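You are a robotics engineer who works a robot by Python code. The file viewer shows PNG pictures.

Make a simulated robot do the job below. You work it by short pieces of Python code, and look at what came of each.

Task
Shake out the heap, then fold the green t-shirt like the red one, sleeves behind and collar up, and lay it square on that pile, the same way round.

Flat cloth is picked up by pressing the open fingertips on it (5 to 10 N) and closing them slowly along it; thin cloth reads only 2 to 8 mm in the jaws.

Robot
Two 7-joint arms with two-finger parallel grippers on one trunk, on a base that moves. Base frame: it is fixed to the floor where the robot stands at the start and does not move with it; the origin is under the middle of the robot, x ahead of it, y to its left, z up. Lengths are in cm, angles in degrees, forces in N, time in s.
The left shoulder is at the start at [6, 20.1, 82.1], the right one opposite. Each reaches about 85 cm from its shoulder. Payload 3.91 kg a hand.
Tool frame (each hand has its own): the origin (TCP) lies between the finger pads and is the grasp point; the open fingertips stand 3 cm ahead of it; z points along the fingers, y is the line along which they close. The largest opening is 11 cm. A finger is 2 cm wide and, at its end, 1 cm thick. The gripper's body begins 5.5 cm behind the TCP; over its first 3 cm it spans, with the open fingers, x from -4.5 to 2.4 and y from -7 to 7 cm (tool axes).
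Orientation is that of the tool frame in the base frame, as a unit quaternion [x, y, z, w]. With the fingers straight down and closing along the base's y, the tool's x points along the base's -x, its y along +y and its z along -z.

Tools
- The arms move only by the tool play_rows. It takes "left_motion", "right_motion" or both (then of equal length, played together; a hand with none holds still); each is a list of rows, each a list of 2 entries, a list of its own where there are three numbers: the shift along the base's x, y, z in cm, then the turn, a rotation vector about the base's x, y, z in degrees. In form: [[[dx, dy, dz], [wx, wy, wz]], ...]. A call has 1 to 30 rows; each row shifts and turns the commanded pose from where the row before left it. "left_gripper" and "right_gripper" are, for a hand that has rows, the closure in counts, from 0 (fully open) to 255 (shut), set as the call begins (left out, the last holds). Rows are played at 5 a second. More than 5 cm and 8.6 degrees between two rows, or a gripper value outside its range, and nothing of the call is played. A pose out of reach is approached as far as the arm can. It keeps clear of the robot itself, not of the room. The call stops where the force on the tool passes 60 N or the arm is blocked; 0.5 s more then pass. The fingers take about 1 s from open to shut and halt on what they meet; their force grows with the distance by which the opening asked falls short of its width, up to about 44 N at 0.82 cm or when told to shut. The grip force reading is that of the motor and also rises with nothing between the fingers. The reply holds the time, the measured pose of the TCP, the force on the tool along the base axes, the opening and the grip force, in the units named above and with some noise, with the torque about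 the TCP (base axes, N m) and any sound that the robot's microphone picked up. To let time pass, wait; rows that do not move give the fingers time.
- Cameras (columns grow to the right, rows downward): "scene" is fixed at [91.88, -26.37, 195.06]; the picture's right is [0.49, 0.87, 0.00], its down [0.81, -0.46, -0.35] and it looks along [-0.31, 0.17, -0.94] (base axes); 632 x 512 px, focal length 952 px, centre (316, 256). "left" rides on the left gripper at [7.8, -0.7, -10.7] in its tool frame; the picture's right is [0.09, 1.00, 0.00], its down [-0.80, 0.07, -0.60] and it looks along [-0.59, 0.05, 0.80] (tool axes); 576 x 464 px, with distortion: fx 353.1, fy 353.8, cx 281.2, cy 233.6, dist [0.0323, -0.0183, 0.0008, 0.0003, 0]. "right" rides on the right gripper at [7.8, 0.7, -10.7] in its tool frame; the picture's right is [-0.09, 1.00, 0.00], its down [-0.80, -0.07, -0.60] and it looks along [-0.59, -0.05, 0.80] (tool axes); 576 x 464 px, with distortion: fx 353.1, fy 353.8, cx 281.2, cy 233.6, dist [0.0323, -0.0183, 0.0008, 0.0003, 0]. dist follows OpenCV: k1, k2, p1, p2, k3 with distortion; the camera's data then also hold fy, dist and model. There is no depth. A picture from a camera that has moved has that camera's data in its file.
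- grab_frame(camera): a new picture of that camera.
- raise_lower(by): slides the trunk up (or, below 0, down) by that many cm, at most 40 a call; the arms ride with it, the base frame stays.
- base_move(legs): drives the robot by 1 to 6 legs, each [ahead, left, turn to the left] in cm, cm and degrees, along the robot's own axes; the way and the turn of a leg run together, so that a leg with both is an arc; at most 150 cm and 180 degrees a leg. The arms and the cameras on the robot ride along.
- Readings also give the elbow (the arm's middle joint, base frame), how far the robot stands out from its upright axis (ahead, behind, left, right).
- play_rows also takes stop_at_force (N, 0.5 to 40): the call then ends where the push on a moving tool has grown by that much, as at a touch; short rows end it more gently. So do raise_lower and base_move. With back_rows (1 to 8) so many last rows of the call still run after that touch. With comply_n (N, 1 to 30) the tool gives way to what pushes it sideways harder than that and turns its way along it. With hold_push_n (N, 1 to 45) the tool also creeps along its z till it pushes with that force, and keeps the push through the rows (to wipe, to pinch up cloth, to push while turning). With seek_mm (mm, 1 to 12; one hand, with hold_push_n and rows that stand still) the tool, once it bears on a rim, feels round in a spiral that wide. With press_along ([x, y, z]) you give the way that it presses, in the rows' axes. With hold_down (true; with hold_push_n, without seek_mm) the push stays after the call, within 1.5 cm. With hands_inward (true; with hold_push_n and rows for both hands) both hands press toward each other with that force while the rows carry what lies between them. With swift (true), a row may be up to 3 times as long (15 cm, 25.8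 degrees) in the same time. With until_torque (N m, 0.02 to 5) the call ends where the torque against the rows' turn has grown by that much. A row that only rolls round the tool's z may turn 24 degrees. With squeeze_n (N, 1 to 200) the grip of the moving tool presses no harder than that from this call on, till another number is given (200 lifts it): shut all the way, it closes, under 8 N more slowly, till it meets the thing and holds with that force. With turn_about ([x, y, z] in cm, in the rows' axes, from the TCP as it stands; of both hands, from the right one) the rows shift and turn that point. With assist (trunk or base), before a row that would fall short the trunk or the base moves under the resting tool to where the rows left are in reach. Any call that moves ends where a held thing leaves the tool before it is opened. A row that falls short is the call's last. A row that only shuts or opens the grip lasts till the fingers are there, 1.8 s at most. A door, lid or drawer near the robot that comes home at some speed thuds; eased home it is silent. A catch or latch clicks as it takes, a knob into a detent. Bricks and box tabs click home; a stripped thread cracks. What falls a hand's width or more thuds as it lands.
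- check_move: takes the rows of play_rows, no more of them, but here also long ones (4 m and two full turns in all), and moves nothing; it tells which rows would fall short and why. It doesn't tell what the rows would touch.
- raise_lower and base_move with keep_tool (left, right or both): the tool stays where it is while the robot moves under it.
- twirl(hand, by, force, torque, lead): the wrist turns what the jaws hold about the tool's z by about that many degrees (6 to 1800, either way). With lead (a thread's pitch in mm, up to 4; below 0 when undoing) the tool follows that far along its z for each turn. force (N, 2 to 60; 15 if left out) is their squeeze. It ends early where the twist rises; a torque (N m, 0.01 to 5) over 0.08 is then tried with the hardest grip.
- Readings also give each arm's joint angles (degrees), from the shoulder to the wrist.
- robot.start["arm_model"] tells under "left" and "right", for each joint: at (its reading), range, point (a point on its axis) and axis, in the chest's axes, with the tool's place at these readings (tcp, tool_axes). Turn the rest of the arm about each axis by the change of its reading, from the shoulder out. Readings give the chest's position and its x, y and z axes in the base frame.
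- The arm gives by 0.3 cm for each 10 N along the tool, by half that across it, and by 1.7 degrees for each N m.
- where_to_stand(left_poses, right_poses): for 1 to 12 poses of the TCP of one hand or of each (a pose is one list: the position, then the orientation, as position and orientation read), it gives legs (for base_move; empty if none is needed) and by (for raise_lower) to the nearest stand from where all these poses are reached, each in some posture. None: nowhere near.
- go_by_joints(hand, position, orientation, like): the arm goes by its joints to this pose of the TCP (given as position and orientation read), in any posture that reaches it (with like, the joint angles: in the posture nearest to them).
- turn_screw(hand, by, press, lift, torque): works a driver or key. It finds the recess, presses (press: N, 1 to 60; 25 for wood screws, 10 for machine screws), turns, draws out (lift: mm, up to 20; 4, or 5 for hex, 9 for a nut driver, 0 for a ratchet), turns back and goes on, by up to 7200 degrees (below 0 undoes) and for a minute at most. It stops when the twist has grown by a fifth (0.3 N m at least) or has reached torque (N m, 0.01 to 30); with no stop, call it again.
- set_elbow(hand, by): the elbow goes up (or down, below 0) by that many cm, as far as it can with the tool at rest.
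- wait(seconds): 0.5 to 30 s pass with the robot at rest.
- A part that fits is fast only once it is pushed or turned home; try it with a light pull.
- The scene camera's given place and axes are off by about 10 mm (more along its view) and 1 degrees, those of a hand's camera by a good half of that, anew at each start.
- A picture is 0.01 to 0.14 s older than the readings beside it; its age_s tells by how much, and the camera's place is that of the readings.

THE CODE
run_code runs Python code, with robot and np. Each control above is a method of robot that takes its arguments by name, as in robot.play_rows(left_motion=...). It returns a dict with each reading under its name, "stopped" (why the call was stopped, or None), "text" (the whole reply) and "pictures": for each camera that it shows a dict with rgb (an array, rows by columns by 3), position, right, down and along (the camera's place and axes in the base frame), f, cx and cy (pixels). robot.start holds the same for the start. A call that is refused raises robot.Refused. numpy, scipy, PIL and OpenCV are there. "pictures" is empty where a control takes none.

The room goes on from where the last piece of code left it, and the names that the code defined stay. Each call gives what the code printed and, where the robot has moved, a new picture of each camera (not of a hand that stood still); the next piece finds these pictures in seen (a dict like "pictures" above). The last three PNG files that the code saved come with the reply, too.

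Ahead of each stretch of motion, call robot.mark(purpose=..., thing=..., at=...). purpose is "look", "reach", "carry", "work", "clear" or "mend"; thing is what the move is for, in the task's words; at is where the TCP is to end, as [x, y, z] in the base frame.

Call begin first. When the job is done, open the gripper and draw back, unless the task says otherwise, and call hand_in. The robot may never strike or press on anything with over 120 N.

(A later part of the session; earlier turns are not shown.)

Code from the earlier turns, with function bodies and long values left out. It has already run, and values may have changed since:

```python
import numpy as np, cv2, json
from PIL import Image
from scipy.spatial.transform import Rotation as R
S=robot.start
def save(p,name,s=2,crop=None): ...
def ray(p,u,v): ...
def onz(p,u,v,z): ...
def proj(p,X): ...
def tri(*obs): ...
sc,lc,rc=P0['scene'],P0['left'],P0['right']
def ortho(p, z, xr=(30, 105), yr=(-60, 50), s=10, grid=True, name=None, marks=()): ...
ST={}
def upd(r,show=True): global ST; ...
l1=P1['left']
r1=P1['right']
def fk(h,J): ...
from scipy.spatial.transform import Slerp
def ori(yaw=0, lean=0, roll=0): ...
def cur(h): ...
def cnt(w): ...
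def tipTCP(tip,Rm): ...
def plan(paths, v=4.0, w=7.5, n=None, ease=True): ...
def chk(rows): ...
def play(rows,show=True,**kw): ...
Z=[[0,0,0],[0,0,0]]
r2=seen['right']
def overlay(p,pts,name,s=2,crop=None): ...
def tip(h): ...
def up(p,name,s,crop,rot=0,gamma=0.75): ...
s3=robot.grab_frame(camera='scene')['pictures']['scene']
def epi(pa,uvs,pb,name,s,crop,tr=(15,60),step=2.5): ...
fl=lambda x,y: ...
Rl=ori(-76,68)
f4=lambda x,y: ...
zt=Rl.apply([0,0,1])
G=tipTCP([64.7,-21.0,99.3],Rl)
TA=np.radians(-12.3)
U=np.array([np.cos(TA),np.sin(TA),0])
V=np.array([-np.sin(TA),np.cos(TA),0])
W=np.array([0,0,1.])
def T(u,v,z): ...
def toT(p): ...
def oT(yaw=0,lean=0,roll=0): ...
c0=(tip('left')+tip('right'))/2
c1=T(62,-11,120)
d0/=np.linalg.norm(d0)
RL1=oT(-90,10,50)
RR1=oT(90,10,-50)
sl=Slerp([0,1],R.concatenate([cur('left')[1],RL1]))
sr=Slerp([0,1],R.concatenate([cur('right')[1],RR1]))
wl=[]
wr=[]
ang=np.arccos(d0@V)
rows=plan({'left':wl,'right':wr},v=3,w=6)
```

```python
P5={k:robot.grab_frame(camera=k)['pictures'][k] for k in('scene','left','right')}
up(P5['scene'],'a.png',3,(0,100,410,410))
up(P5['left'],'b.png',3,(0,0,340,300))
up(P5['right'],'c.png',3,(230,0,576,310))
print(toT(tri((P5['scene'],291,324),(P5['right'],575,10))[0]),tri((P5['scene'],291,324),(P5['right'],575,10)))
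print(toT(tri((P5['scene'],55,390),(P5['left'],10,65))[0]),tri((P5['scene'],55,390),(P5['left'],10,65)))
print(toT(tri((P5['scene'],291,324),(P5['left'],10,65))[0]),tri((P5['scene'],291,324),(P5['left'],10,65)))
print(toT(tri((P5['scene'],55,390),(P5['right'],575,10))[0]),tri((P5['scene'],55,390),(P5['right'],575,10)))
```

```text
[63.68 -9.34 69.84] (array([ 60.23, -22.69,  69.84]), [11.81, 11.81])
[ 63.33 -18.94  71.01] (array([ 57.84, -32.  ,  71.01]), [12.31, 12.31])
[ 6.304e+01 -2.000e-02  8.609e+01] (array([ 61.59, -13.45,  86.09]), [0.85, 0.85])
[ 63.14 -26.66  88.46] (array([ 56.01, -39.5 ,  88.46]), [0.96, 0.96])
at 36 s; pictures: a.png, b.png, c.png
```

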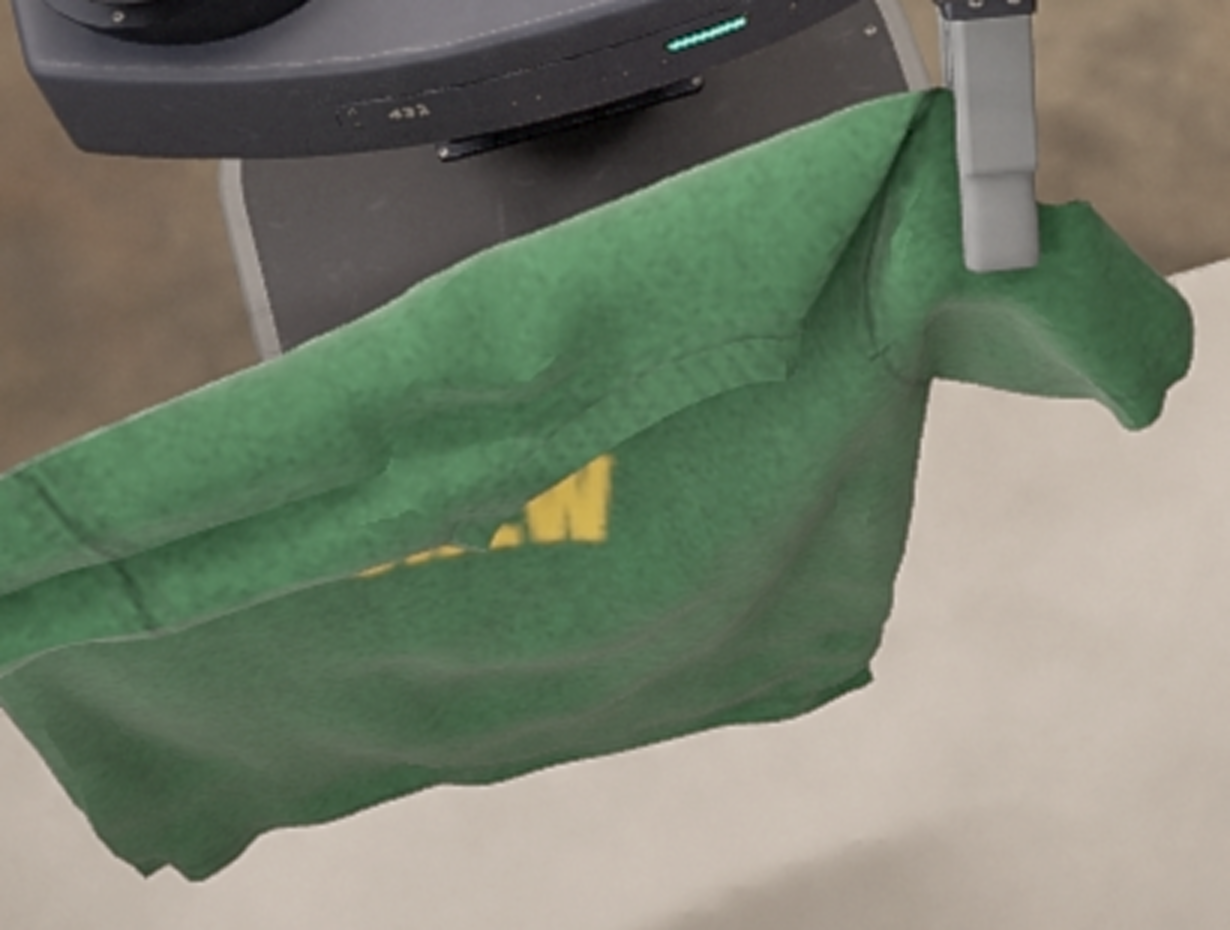

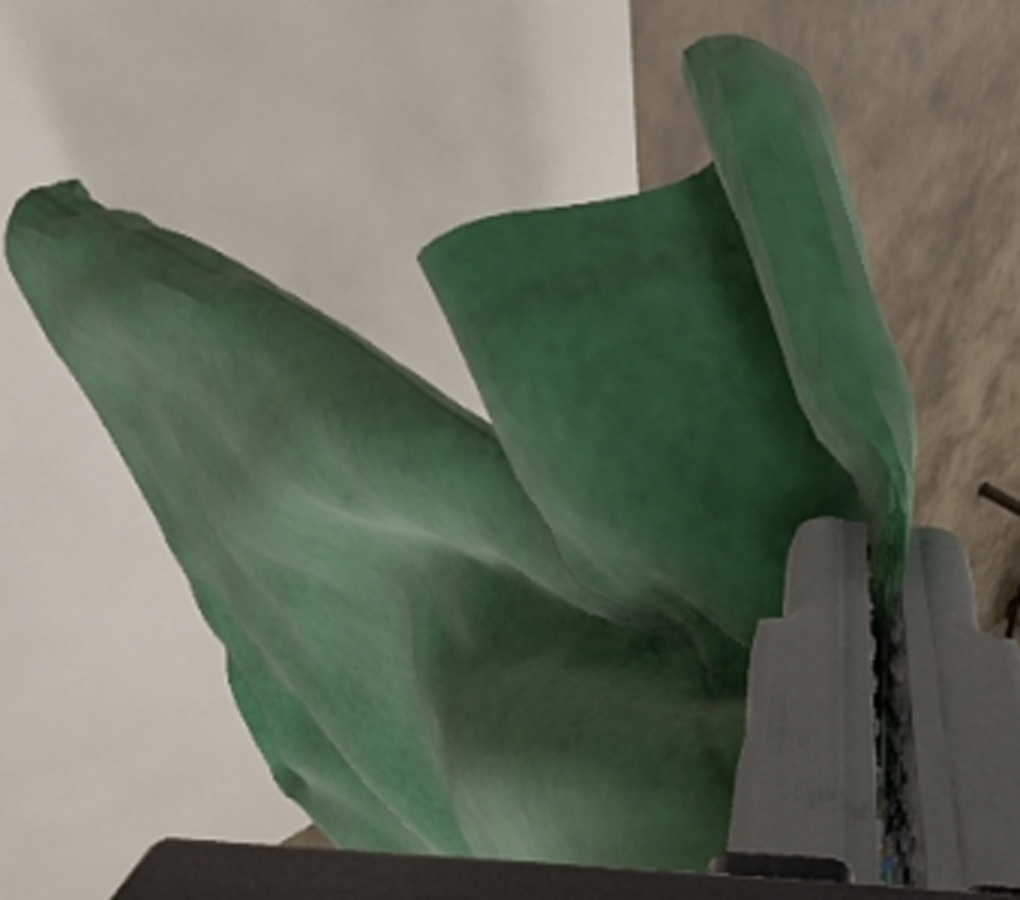

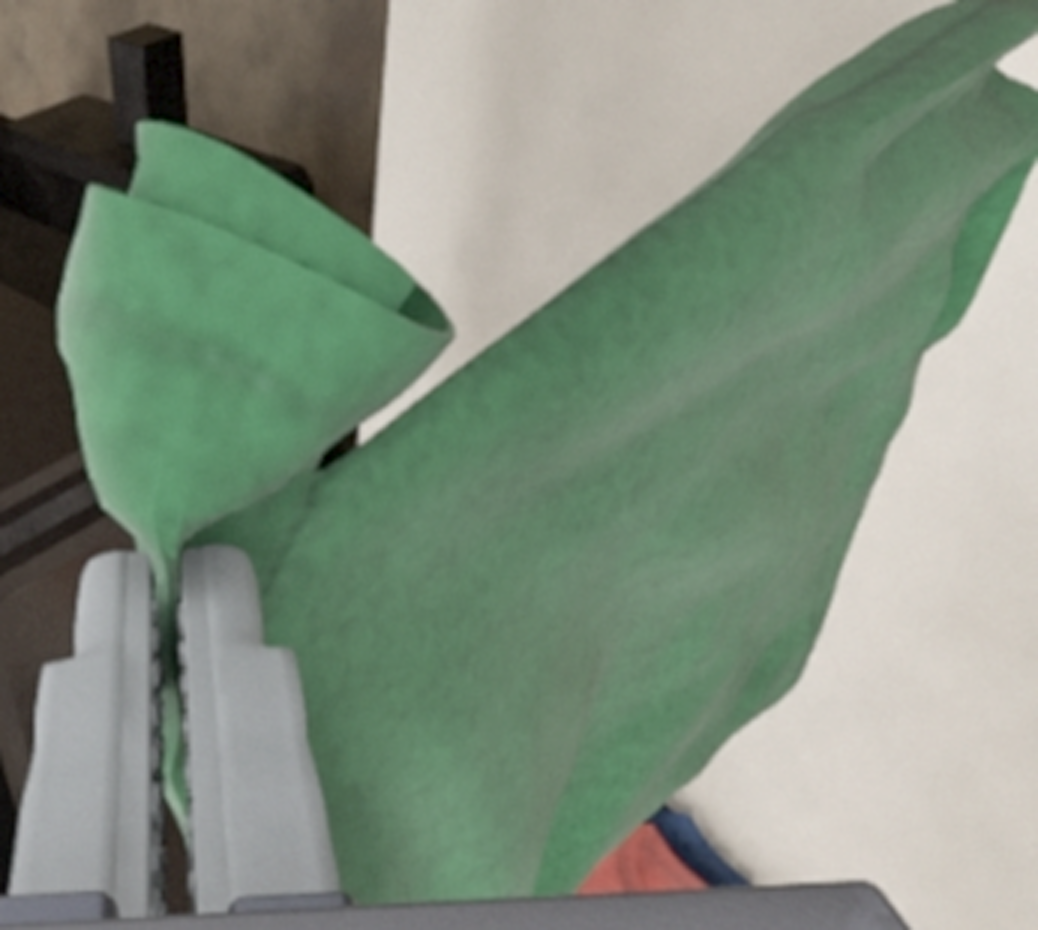

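```python
robot.mark(purpose='work',thing='green t-shirt: shake it out',at=ST['left_position'])
def rw(v): return [np.round(v,3).tolist(),[0,0,0]]
sh=[rw(T(-3,0,10)),Z,rw(T(6,0,-13)),Z,rw(T(-6,0,13)),Z,rw(T(6,0,-13)),Z,rw(T(-3,0,3)),Z]
r=upd(robot.play_rows(left_motion=sh,right_motion=sh,swift=True))
```

```text
t 38.8 stopped None
  left [59.6, -7.38, 121.89] [0.729, 0.535, 0.201, 0.377] F [-0.1, 0.0, -0.6] open 0.29 g 44.0 J [-59.1, 0.8, -24.3, 99.1, -40.4, 46.2, -49.5]
  right [52.57, -39.4, 121.97] [-0.595, 0.679, -0.278, 0.329] F [-0.1, 0.1, -0.2] open 0.32 g 43.7 J [-18.8, -9.2, -6.8, 99.4, -18.6, 42.8, -84.2]
  ["left joints allow a turn about the tool's z of: [120.0, -220.0]", "right joints allow a turn about the tool's z of: [270.0, -90.0]"]
at 39 s; pictures: scene
```

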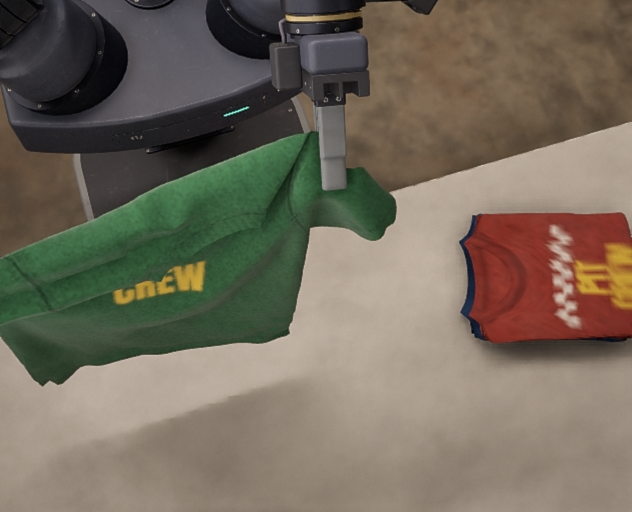

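```python
def pair(u,z,roll,du=0,dz=0,vc=-10.5,half=15.8,lean=10):
    a=oT(-90,lean,roll);b=oT(90,lean,-roll)
    return (tipTCP(T(u,vc+half,z),a),a),(tipTCP(T(u-du,vc-half,z-dz),b),b)
W_=[pair(54,117,46,0,1.5),pair(49.5,111,40,0,2),pair(52,105,36,0.3,1.8),pair(61,97,32,1,1.2),pair(73,89,27,1.6,.5),pair(86,84,23,2,0)]
rows=plan({'left':[w[0] for w in W_],'right':[w[1] for w in W_]},v=3,w=6);chk(rows)
```

```text
check 23 every row is in reach
at 41 s; pictures: scene
```

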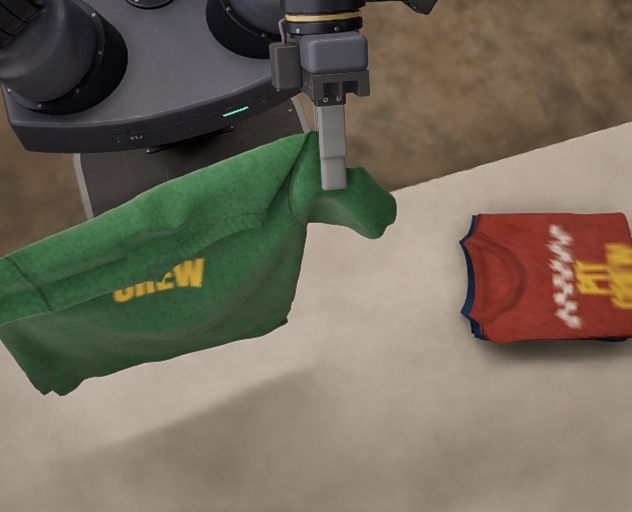

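```python
robot.mark(purpose='work',thing='green t-shirt: lay it flat, face down',at=W_[-1][0][0].round(1).tolist())
r=play(rows)
```

```text
t 46.4 stopped None
  left [84.02, -12.5, 86.73] [0.772, 0.598, 0.063, 0.208] F [-0.3, 0.5, -0.1] open 0.29 g 44.2 J [-9.8, 64.1, -5.0, 52.7, -11.5, 41.9, -80.6]
  right [75.19, -43.8, 86.67] [-0.626, 0.749, -0.102, 0.19] F [-0.2, 0.2, 0.1] open 0.32 g 44.2 J [0.9, 56.3, -8.1, 59.8, -0.4, 40.6, -99.9]
  ["left joints allow a turn about the tool's z of: [100.0, -280.0]", "right joints allow a turn about the tool's z of: [300.0, -90.0]"]
at 46 s; pictures: scene, right, left
```

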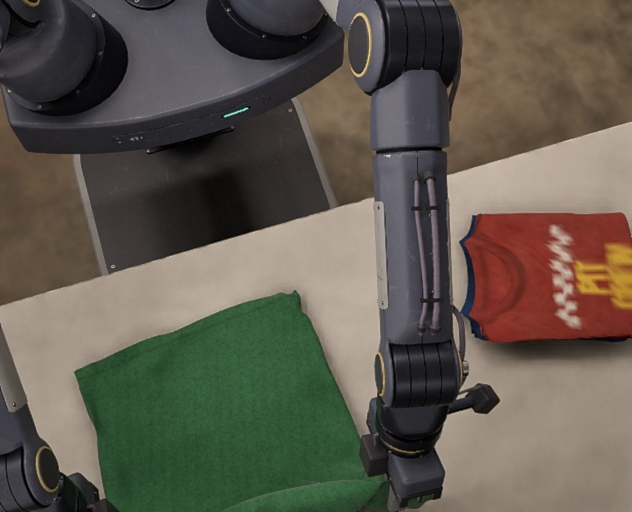

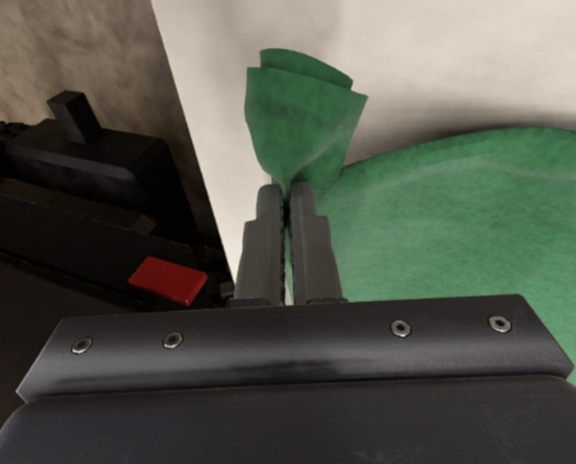

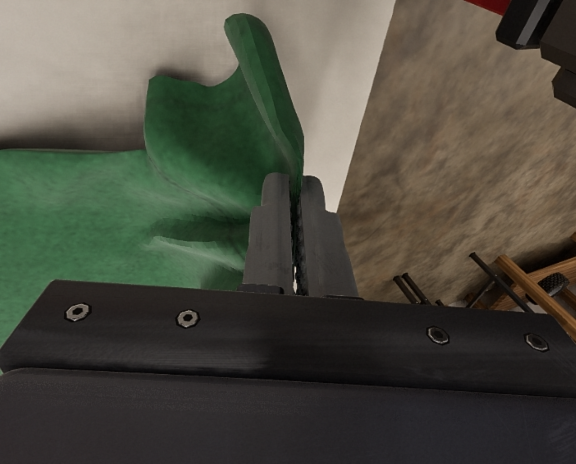

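```python
P6=dict(seen)
def orthoT(p,z,ur=(42,100),vr=(-48,32),s=13,name='o.png',marks=(),gamma=0.75):
    us=np.arange(ur[1],ur[0],-1/s); vs=np.arange(vr[1],vr[0],-1/s)
    Vv,Uu=np.meshgrid(vs,us)
    X=Uu.ravel()[:,None]*U+Vv.ravel()[:,None]*V+z*W
    uv=proj(p,X).astype(np.float32)
    src=(255*(p['rgb']/255.)**gamma).astype(np.uint8)
    im=cv2.remap(src,uv[:,0].reshape(Uu.shape),uv[:,1].reshape(Uu.shape),cv2.INTER_CUBIC)
    ov=im.copy();st=5
    xs=range(int(np.ceil(ur[0]/st))*st,int(ur[1])+1,st);ys=range(int(np.ceil(vr[0]/st))*st,int(vr[1])+1,st)
    for x in xs: r_=int((ur[1]-x)*s);cv2.line(ov,(0,r_),(im.shape[1],r_),(255,255,0),1)
    for y in ys: c=int((vr[1]-y)*s);cv2.line(ov,(c,0),(c,im.shape[0]),(255,255,0),1)
    im=cv2.addWeighted(ov,0.25,im,0.75,0)
    for x in xs: cv2.putText(im,str(x),(2,int((ur[1]-x)*s)-2),0,0.5,(0,80,255),1)
    for y in ys: cv2.putText(im,str(y),(int((vr[1]-y)*s)+2,14),0,0.5,(0,80,255),1)
    for m in marks: cv2.circle(im,(int((vr[1]-m[1])*s),int((ur[1]-m[0])*s)),4,(255,0,255),-1)
    if name: Image.fromarray(im).save(name)
    return im
orthoT(P6['scene'],75.3)
up(P6['scene'],'a.png',4,(180,430,460,512))
up(P6['left'],'b.png',4,(100,100,380,300))
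```

```text
at 46 s; pictures: o.png, a.png, b.png
```

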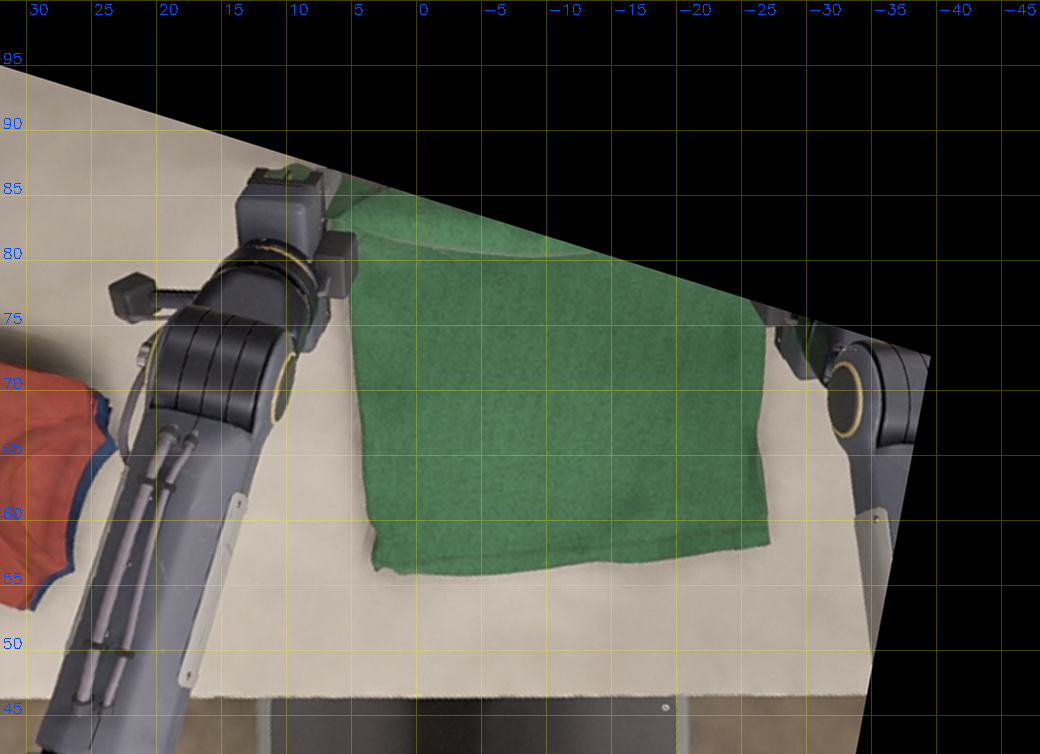

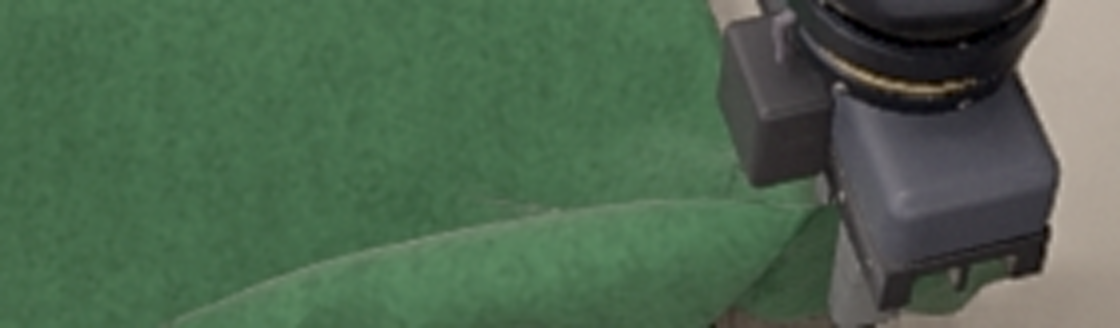

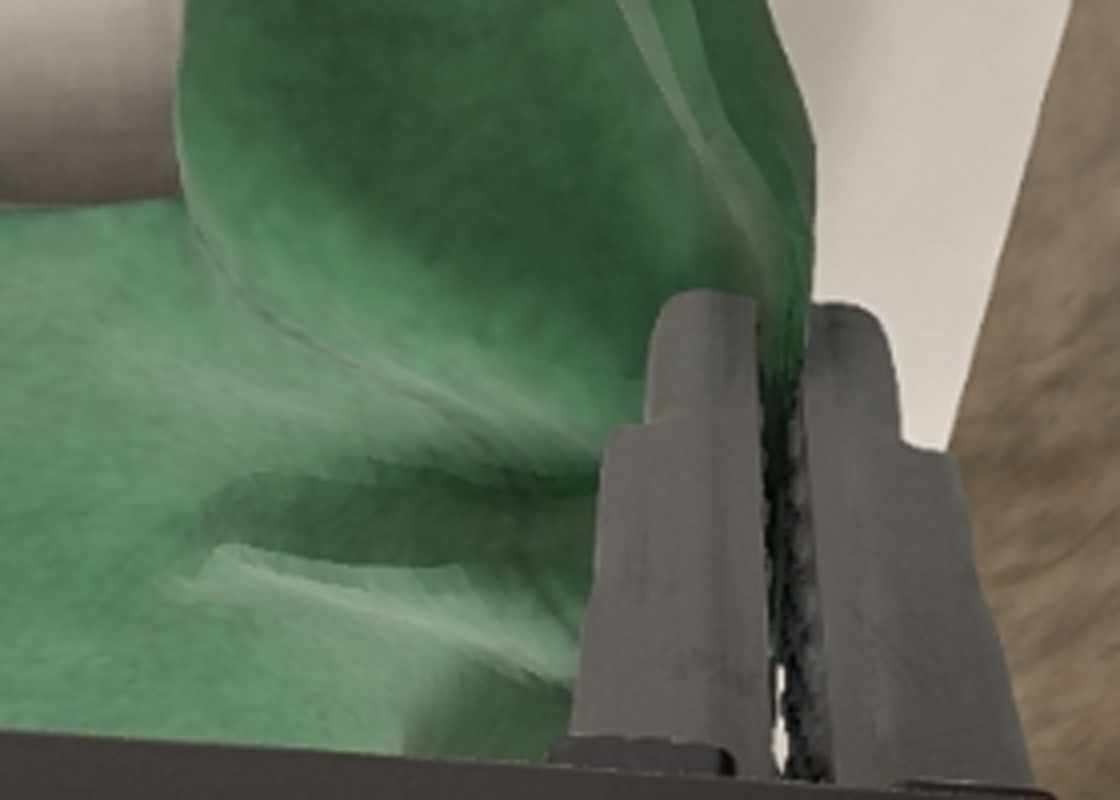

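```python
W_=[pair(86.6,80.5,19,2.5,0,half=16),pair(87,77,16,3,0,half=16.2)]
rows=plan({'left':[w[0] for w in W_],'right':[w[1] for w in W_]},v=2,w=4)
c=robot.check_move(**rows);print(c['text'])
if 'every row' in c['text']:
    robot.mark(purpose='work',thing='green t-shirt: lay it flat, face down',at=W_[-1][0][0].round(1).tolist())
    r=play(rows)
    orthoT(seen['scene'] if False else robot.grab_frame(camera='scene')['pictures']['scene'],75.3)
```

```text
every row is in reach
t 48.5 stopped None
  left [85.64, -12.23, 79.77] [0.775, 0.609, 0.019, 0.164] F [0.1, 0.2, 0.1] open 0.29 g 43.9 J [-5.4, 77.7, -2.7, 34.7, -9.9, 52.6, -84.0]
  right [75.47, -44.31, 79.82] [-0.628, 0.76, -0.055, 0.155] F [0.3, 0.3, 0.6] open 0.32 g 44.1 J [3.2, 66.8, -9.6, 49.6, 1.6, 46.7, -100.9]
  ["left joints allow a turn about the tool's z of: [90.0, -270.0]", "right joints allow a turn about the tool's z of: [290.0, -80.0]"]
at 49 s; pictures: scene, right, left, o.png
```

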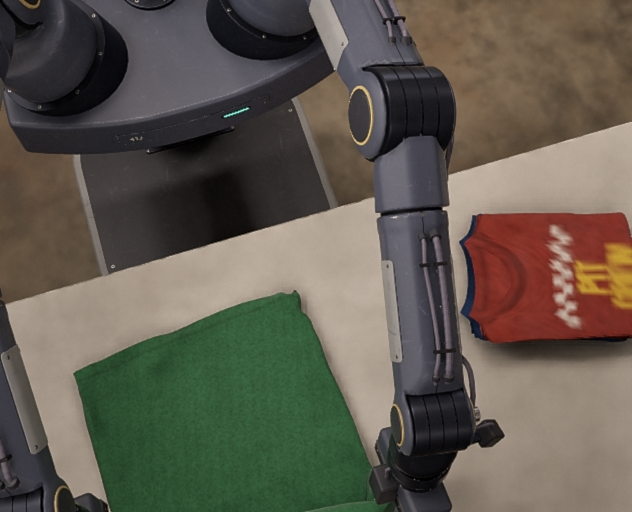

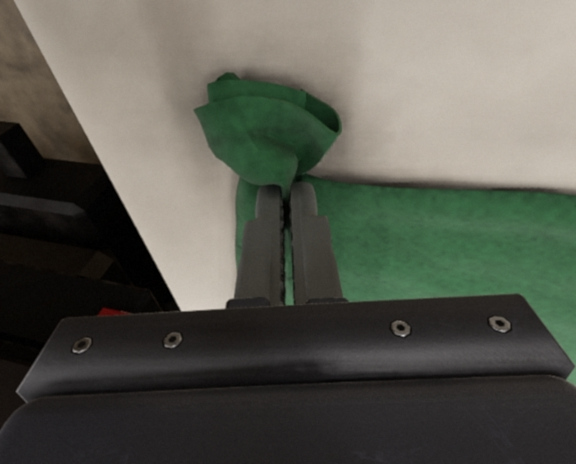

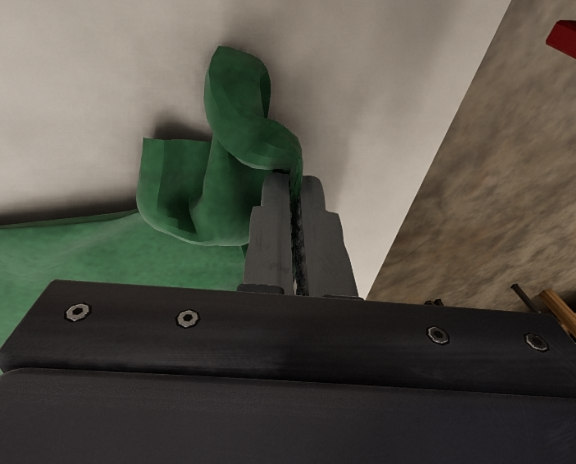

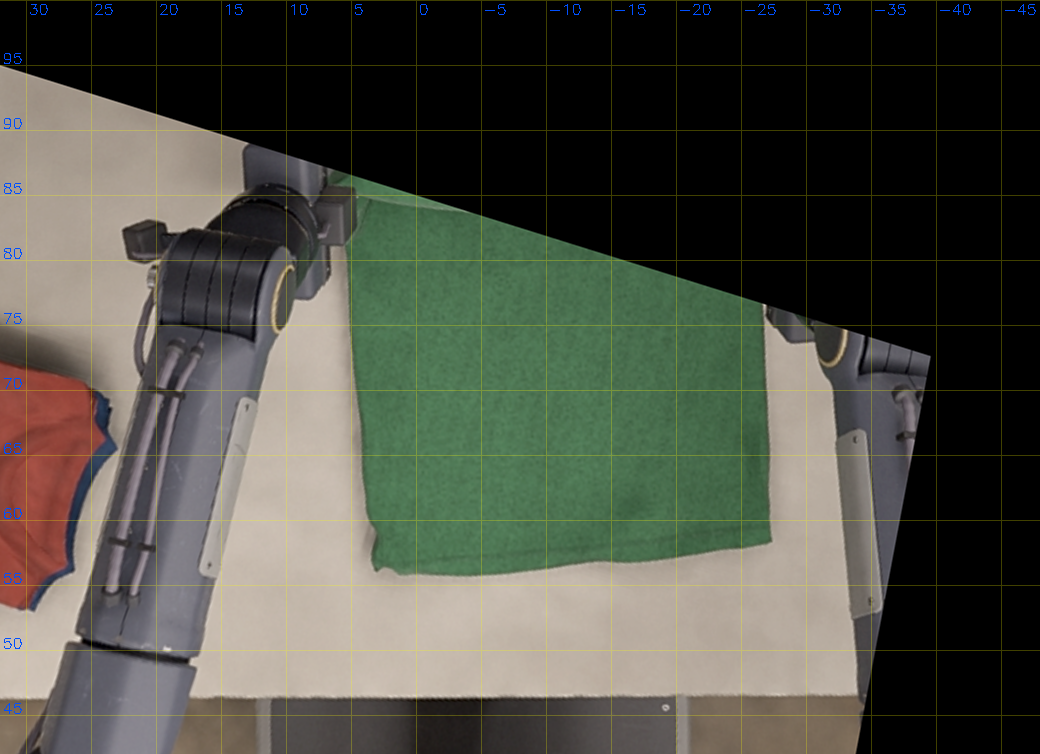

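```python
robot.mark(purpose='clear',thing='green t-shirt',at=T(60,2,103).round(1).tolist())
r=upd(robot.play_rows(left_motion=[Z]*2,right_motion=[Z]*2,left_gripper=cnt(3.0),right_gripper=cnt(3.0)),False)
W_=[pair(90.5,79.5,27,3,0,half=16.8),pair(90,86,29,3,0,half=17)]
wl=[w[0] for w in W_]+[(T(76,5,98),oT(-45,10,15)),(T(60,1,103),oT(0,5))]
wr=[w[1] for w in W_]+[(T(74,-26,98),oT(45,10,-15)),(T(60,-24,103),oT(0,5))]
rows=plan({'left':wl,'right':wr},v=3.5,w=7.5)
c=robot.check_move(**rows);print(c['text'])
if 'every row' in c['text']: r=play(rows)
```

```text
every row is in reach
t 53.9 stopped None
  left [58.8, -11.75, 103.01] [0.104, 0.994, -0.005, 0.043] F [0.1, 0.2, -0.7] open 3.06 g 0.0 J [-53.0, 34.6, -36.1, 87.0, -1.0, 66.5, 21.4]
  right [53.51, -36.25, 102.96] [0.111, 0.993, -0.002, 0.045] F [-0.4, -0.2, 0.0] open 3.02 g 0.2 J [-48.3, 26.5, -51.8, 93.3, 0.9, 64.1, -0.3]
  ["left joints allow a turn about the tool's z of: [220.0, -190.0]", "right joints allow a turn about the tool's z of: [220.0, -190.0]"]
at 54 s; pictures: scene, right, left
```

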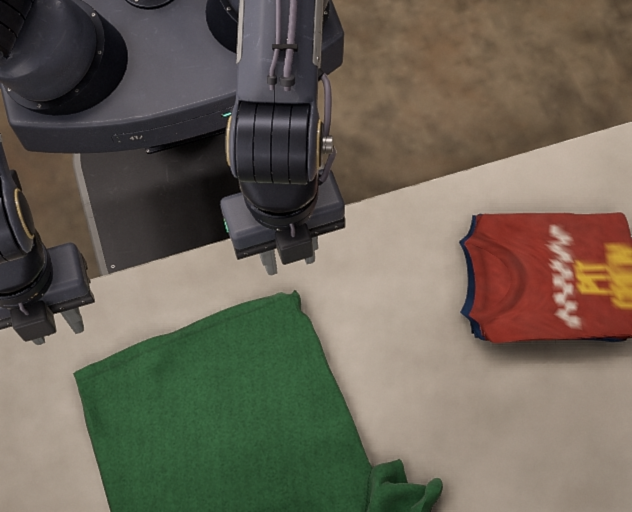

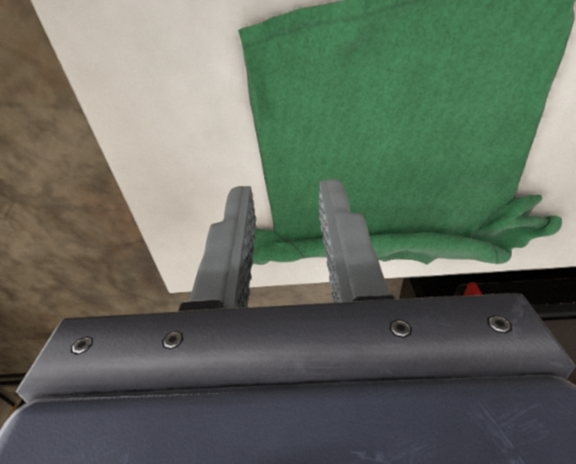

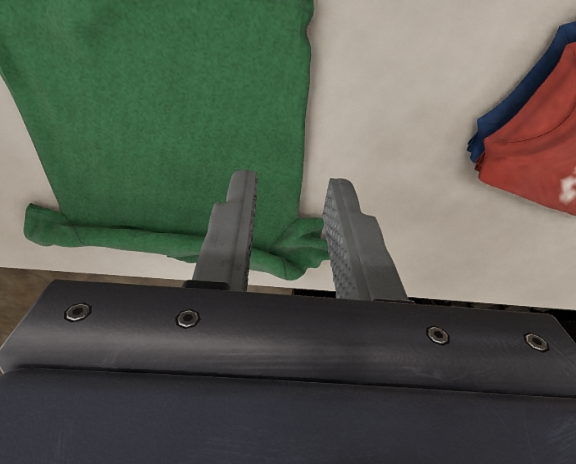

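```python
P7=dict(seen)
up(P7['left'],'a.png',4,(10,180,350,300),2)
up(P7['right'],'b.png',4,(230,180,576,290),2)
a=orthoT(P7['left'],76,ur=(70,100),vr=(-40,20),s=18,name=None);b=orthoT(P7['right'],76,ur=(70,100),vr=(-40,20),s=18,name=None)
Image.fromarray(np.vstack([a,b])).save('o.png')
```

```text
at 54 s; pictures: a.png, b.png, o.png
```

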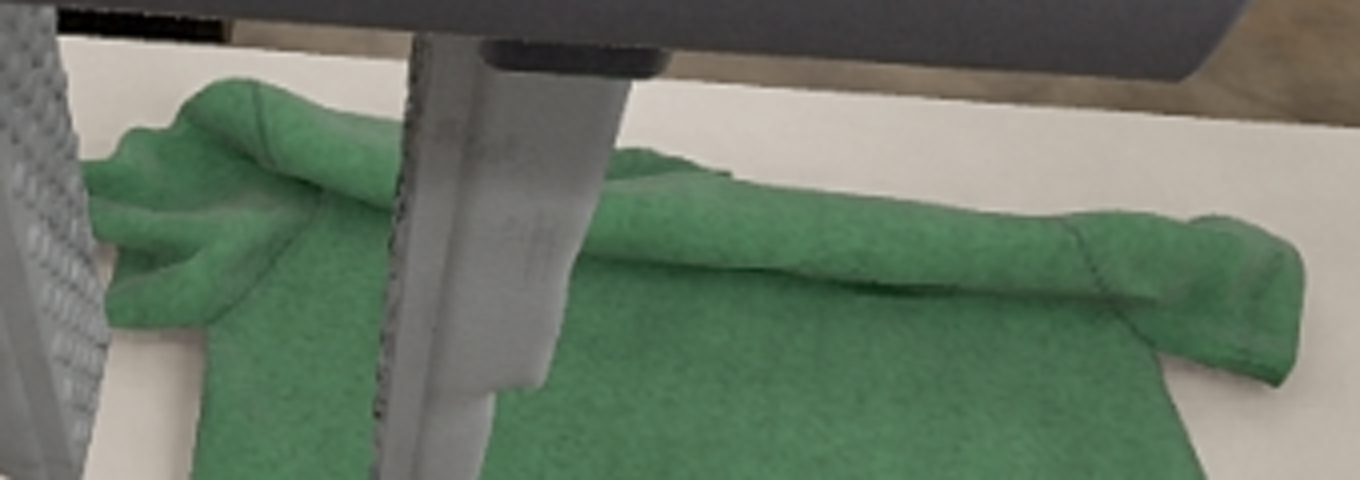

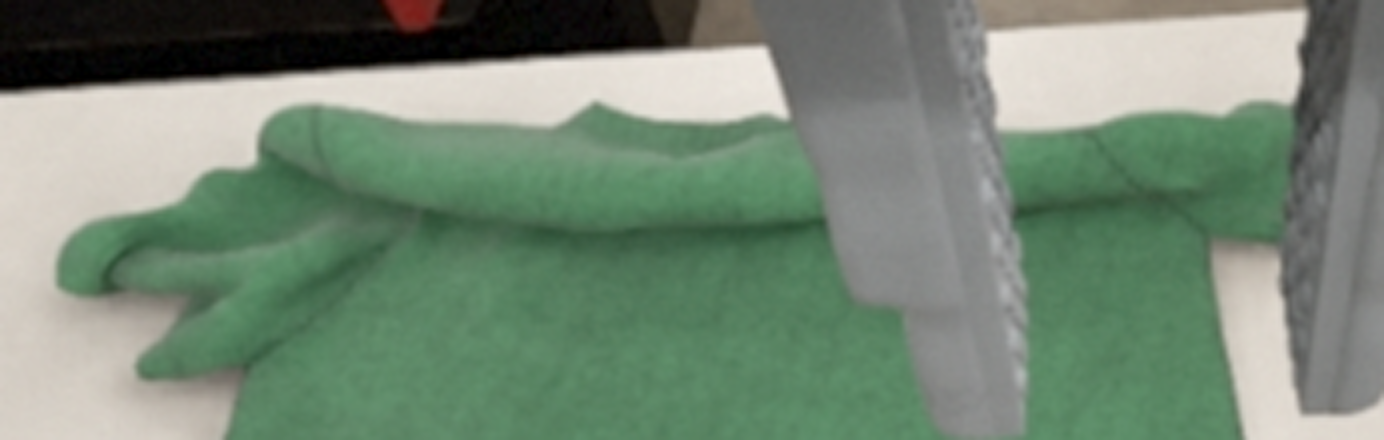

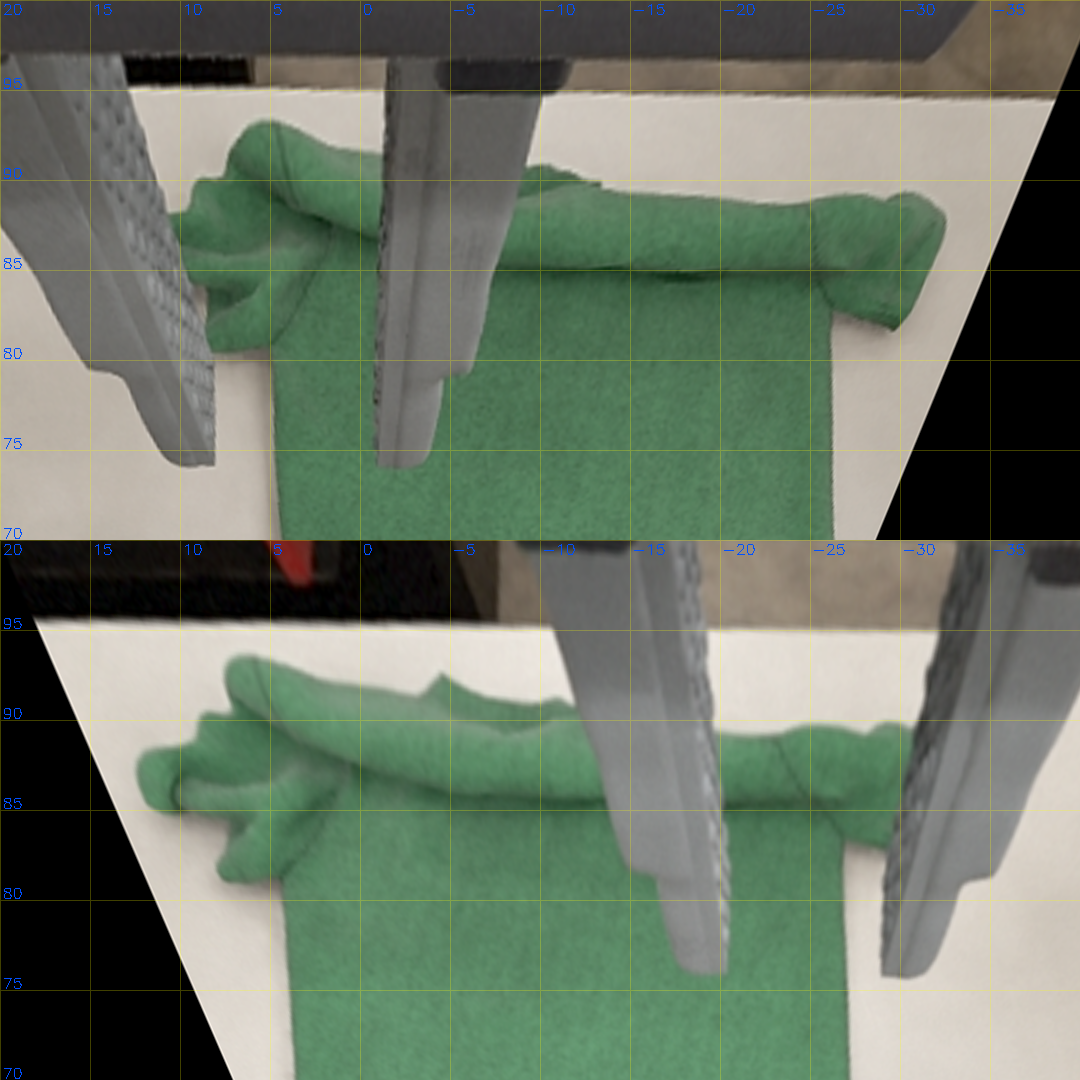

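```python
up(P7['right'],'a.png',6,(220,0,380,80))
up(P7['scene'],'b.png',4,(60,270,340,400))
print('right corner scene',toT(onz(P7['scene'],74.5,372,75.2)),'rightcam',toT(onz(P7['right'],238.5,29.5,75.2)),tri((P7['scene'],74.5,372),(P7['right'],238.5,29.5)))
print('left corner scene',toT(onz(P7['scene'],296.5,291,75.2)))
for h in('left','right'):
    p,q=cur(h);w=ST[h+'_opening']/2
    print(h,proj(P7[h],[p+q.apply([1,w,3]),p+q.apply([1,-w,3])]).round(1))
    print(' scene',proj(P7['scene'],[p+q.apply([-1,w,3]),p+q.apply([-1,-w,3])]).round(1))
# table edges from the different cameras at z=75
print('near edge scene',[toT(onz(sc,*a,75)) for a in [(0,305),(632,121.5)]])
print('near edge l0',[toT(onz(lc,*a,75)) for a in [(0,19),(575,206)]],'r0',[toT(onz(rc,*a,75)) for a in [(29,103),(575,173)]])
print('far corner',toT(onz(r1,238,290,75)),toT(onz(l1,18,230,75)),toT(onz(P7['right'],169,293,75)),tri((r1,238,290),(l1,18,230),(P7['right'],169,293)))
```

```text
right corner scene [ 58.28 -27.14  75.2 ] rightcam [ 58.98 -27.47  75.2 ] (array([ 51.57, -39.01,  76.48]), [0.21, 0.21])
left corner scene [56.3   3.32 75.2 ]
left [[319.9 173.5]
 [248.2 167.9]]
 scene [[298.8 260.3]
 [271.3 268.6]]
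right [[313.9 164.7]
 [242.6 170.5]]
 scene [[ 67.6 328.9]
 [ 38.9 337.1]]
near edge scene [array([ 46.4 , -34.65,  75.  ]), array([46.16, 56.33, 75.  ])]
near edge l0 [array([45.22, -9.45, 75.  ]), array([45.87, 59.13, 75.  ])] r0 [array([ 45.96, -45.14,  75.  ]), array([46.29, 14.24, 75.  ])]
far corner [ 95.84 -46.31  75.  ] [ 96.02 -46.29  75.  ] [ 96.07 -45.73  75.  ] (array([ 84.  , -65.53,  74.95]), [0.23, 0.17, 0.37])
at 54 s; pictures: a.png, b.png
```

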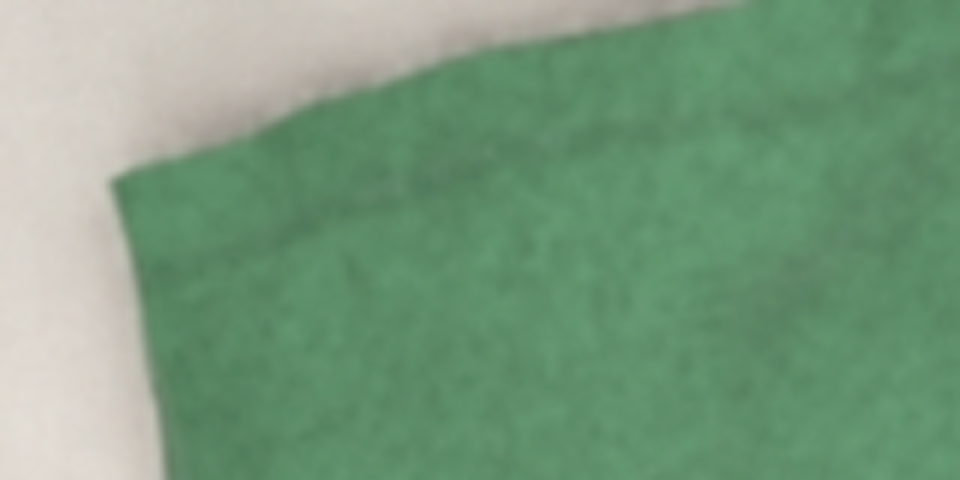

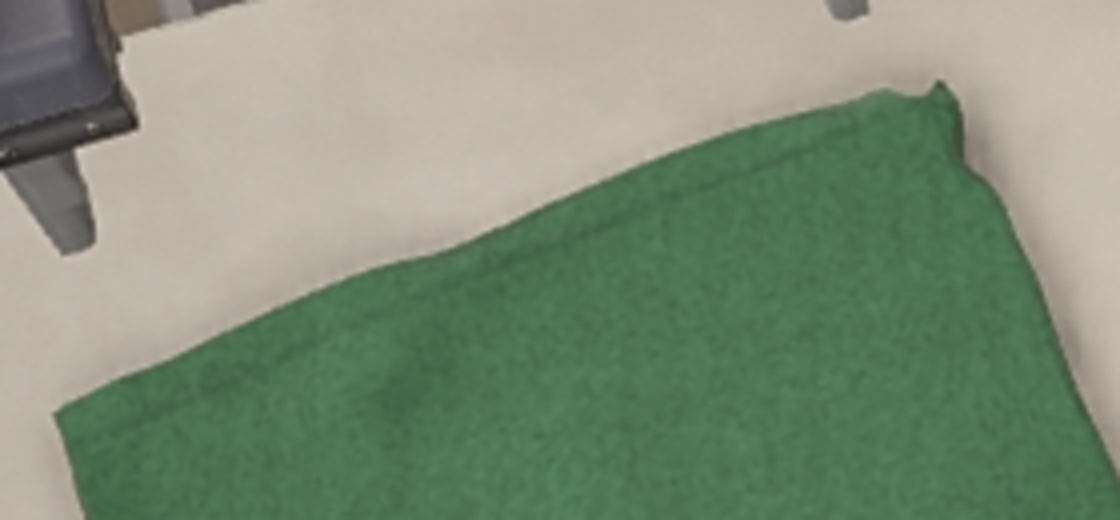

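```python
from scipy.optimize import least_squares
CAL={k:np.zeros(6) for k in('scene','left','right')}
def fix(p,name,c=None):
    c=CAL[name] if c is None else c
    M=np.stack([p['right'],p['down'],p['along']],1);q=dict(p)
    M2=M@R.from_rotvec(np.radians(c[3:])).as_matrix()
    q['position']=np.array(p['position'])+M@c[:3];q['right'],q['down'],q['along']=M2.T
    return q
h=lambda x,y,s=2:(x/s-.5+.5/s,y/s-.5+.5/s)
lp=lambda x,y:(375+x/6-.42,20+y/6-.42)
S_,L_,R_='scene','left','right'
tracks=[([(sc,S_,h(962,430)),(lc,L_,h(686,416)),(l1,L_,lp(497,102))],None),
([(sc,S_,h(930,485)),(lc,L_,h(617,450)),(l1,L_,lp(322,252))],None),
([(sc,S_,h(938,630)),(lc,L_,h(531,543)),(l1,L_,lp(97,625))],None),
([(sc,S_,h(920,483)),(lc,L_,h(620,417)),(l1,L_,lp(310,185))],None),
([(sc,S_,h(922,625)),(lc,L_,h(531,508)),(l1,L_,lp(73,552)),(P7['left'],L_,(476.5,120.5))],None),
([(r1,R_,(238,290)),(l1,L_,(18,230)),(P7['right'],R_,(169,293))],75),
([(rc,R_,h(58,207)),(r1,R_,(187,42))],75),
([(sc,S_,(216,483.6)),(l1,L_,(169.3,158.2)),(r2,R_,(281.5,68))],None),
([(sc,S_,(244.6,450)),(l1,L_,(194.9,142.8)),(r2,R_,(394.5,79))],None),
([(P7['scene'],S_,(73.5,372.8)),(P7['right'],R_,(238,29.6))],None),
([(rc,R_,h(995,236)),(lc,L_,h(654,190))],None),
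([(rc,R_,h(680,225)),(lc,L_,h(330,116))],None),
([(rc,R_,h(858,253)),(lc,L_,h(522,184))],None),
([(rc,R_,h(627,211)),(lc,L_,h(265,68))],None),
]
known=[]
for nm,p,pix in[(R_,rc,[(331,385),(351,450),(820,350),(809,418)]),(L_,lc,[(327,326),(334,397),(838,373),(811,442)])]:
    pos=np.array(S[nm+'_position']);q=R.from_quat(S[nm+'_orientation'])
    for t,px in zip([(1,-5.51,3),(-1,-5.51,3),(1,5.51,3),(-1,5.51,3)],pix): known.append((p,nm,h(*px),pos+q.apply(t),3.0))
q=R.from_quat([-0.54,0.666,-0.401,0.322]);pos=np.array([63.97,-25.04,132.63])
sgn=1 if q.apply([0,1,0])[2]>0 else -1
known+=[(s3,S_,(146.6,289.6),pos+q.apply([1,sgn*.9,3]),3.0),(s3,S_,(173.6,281.6),pos+q.apply([-1,sgn*.9,3]),3.0)]
X0=[tri(*[(p,*uv) for p,n,uv in t])[0] for t,z in tracks]
def res(x):
    c={k:x[6*i:6*i+6] for i,k in enumerate((S_,L_,R_))};X=x[18:].reshape(-1,3);o=[]
    for (t,z),Xi in zip(tracks,X):
        for p,n,uv in t:o+=list(proj(fix(p,n,c[n]),Xi)[0]-uv)
        if z:o.append((Xi[2]-z)/.2)
    for p,n,uv,Xk,sg in known:o+=list((proj(fix(p,n,c[n]),Xk)[0]-uv)/sg)
    o+=list(c[S_]/[.8,.8,1.3,.7,.7,.7])+list(c[L_]/.45)+list(c[R_]/.45)
    return np.array(o)
sol=least_squares(res,np.r_[np.zeros(18),np.ravel(X0)],loss='soft_l1')
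print(np.abs(res(np.r_[np.zeros(18),np.ravel(X0)])).mean(),np.abs(sol.fun).mean(),np.abs(sol.fun).max())
for i,k in enumerate((S_,L_,R_)): CAL[k]=sol.x[6*i:6*i+6];print(k,CAL[k].round(2))
print([toT(x).tolist() for x in sol.x[18:].reshape(-1,3)])
def cam(k): return fix(robot.grab_frame(camera=k)['pictures'][k],k)
s7=fix(P7['scene'],'scene')
print(toT(onz(s7,73.5,372.8,75.6)),toT(onz(s7,295,290.5,75.6)),toT(onz(s7,281,293,75.6)),toT(onz(s7,309,319,75.6)))
```

```text
1.2948558990183086 0.3906894457182228 5.037833146586422
scene [-0.87 -0.6   0.21 -0.21  0.1   0.19]
left [-0.46 -0.05 -0.21  0.1   0.29 -0.37]
right [-0.28 -0.48 -1.02 -0.13  0.07 -0.35]
[[53.72, 29.21, 77.14], [57.05, 25.72, 77.89], [66.51, 22.78, 77.73], [55.96, 25.74, 75.62], [65.35, 22.39, 75.49], [96.04, -46.35, 74.95], [45.54, -46.01, 74.98], [76.95, -14.08, 75.9], [73.86, -9.57, 75.17], [58.01, -27.78, 75.71], [52.01, 31.76, 29.38], [55.56, -4.86, 29.44], [56.1, 16.99, 29.0], [53.24, -11.57, 30.68]]
[ 57.98 -27.79  75.6 ] [55.93  2.53 75.6 ] [55.71  0.66 75.6 ] [60.24  3.12 75.6 ]
at 54 s; pictures: none, as the robot has not moved
```

```python
a=oT(-86);b=oT(94)
gl=T(58.9,0.7,76.2);gr=T(61.0,-25.9,76.2)
robot.mark(purpose='reach',thing='hem corners of the green t-shirt',at=tipTCP(gl,a).round(1).tolist())
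rows=plan({'left':[(tipTCP(gl+[0,0,4],a),a),(tipTCP(gl,a),a)],'right':[(tipTCP(gr+[0,0,4],b),b),(tipTCP(gr,b),b)]},v=2.5,w=8)
c=robot.check_move(**rows);print(c['text'])
if 'every row' in c['text']:
    r=play(rows,left_gripper=cnt(4),right_gripper=cnt(4))
    print(toT(tip('left')),toT(tip('right')))
```

```text
every row is in reach
t 57.2 stopped None
  left [57.72, -11.91, 79.19] [0.758, 0.653, -0.001, 0.0] F [-0.1, -0.1, -0.1] open 3.96 g 0.1 J [-28.0, 54.7, -12.4, 97.3, -14.4, 36.5, -53.9]
  right [54.03, -38.3, 79.2] [-0.657, 0.754, -0.001, 0.001] F [0.3, 0.0, 0.0] open 4.0 g 0.1 J [-11.7, 47.1, -20.9, 99.4, -8.7, 34.6, -90.0]
  ["left joints allow a turn about the tool's z of: [150.0, -280.0]", "right joints allow a turn about the tool's z of: [320.0, -120.0]"]
[58.93  0.66 76.19] [ 60.96 -25.91  76.2 ]
at 57 s; pictures: scene, right, left
```

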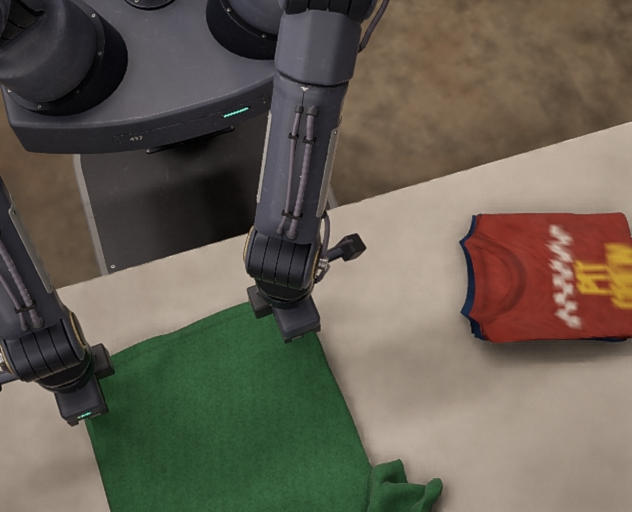

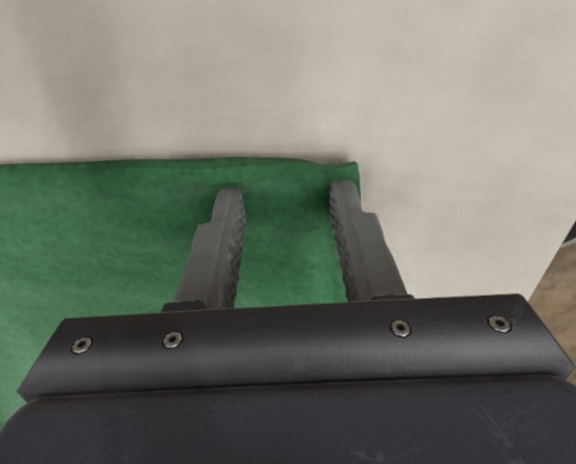

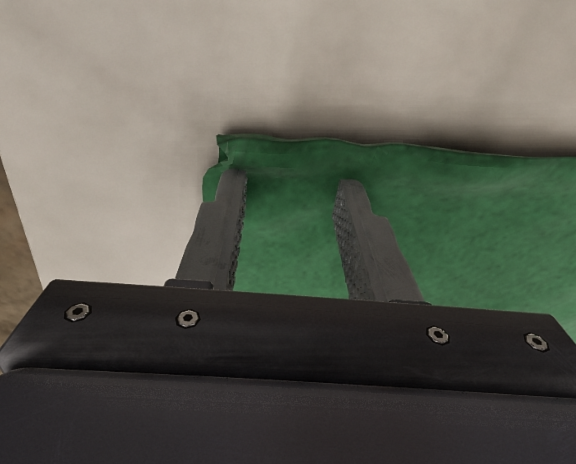

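```python
def pinch(hands,push=7,sq=7):
    kw={h+'_motion':[Z]*5 for h in hands}
    upd(robot.play_rows(**kw,hold_push_n=push,press_along=[0,0,-1]),False)
    print([(h,toT(tip(h)).tolist(),ST[h+'_ft_force']) for h in hands])
    kw={h+'_motion':[Z]*4 for h in hands};kw.update({h+'_gripper':255 for h in hands})
    upd(robot.play_rows(**kw,squeeze_n=sq,hold_push_n=push,press_along=[0,0,-1]),False)
    print([(h,toT(tip(h)).tolist(),ST[h+'_ft_force'],ST[h+'_opening'],ST[h+'_gripper_force']) for h in hands],ST['stopped'],ST['clock'])
pinch(['left','right'])
```

```text
[('left', [58.88, 0.72, 75.23], [0.2, 0.2, 6.7]), ('right', [60.98, -25.93, 75.28], [0.1, -0.3, 5.6])]
[('left', [58.88, 0.66, 75.23], [-0.3, 0.4, 7.0], 0.4, 8.9), ('right', [60.99, -25.86, 75.27], [-0.2, -0.5, 5.9], 0.43, 10.0)] None 63.0
at 63 s; pictures: scene, right, left
```

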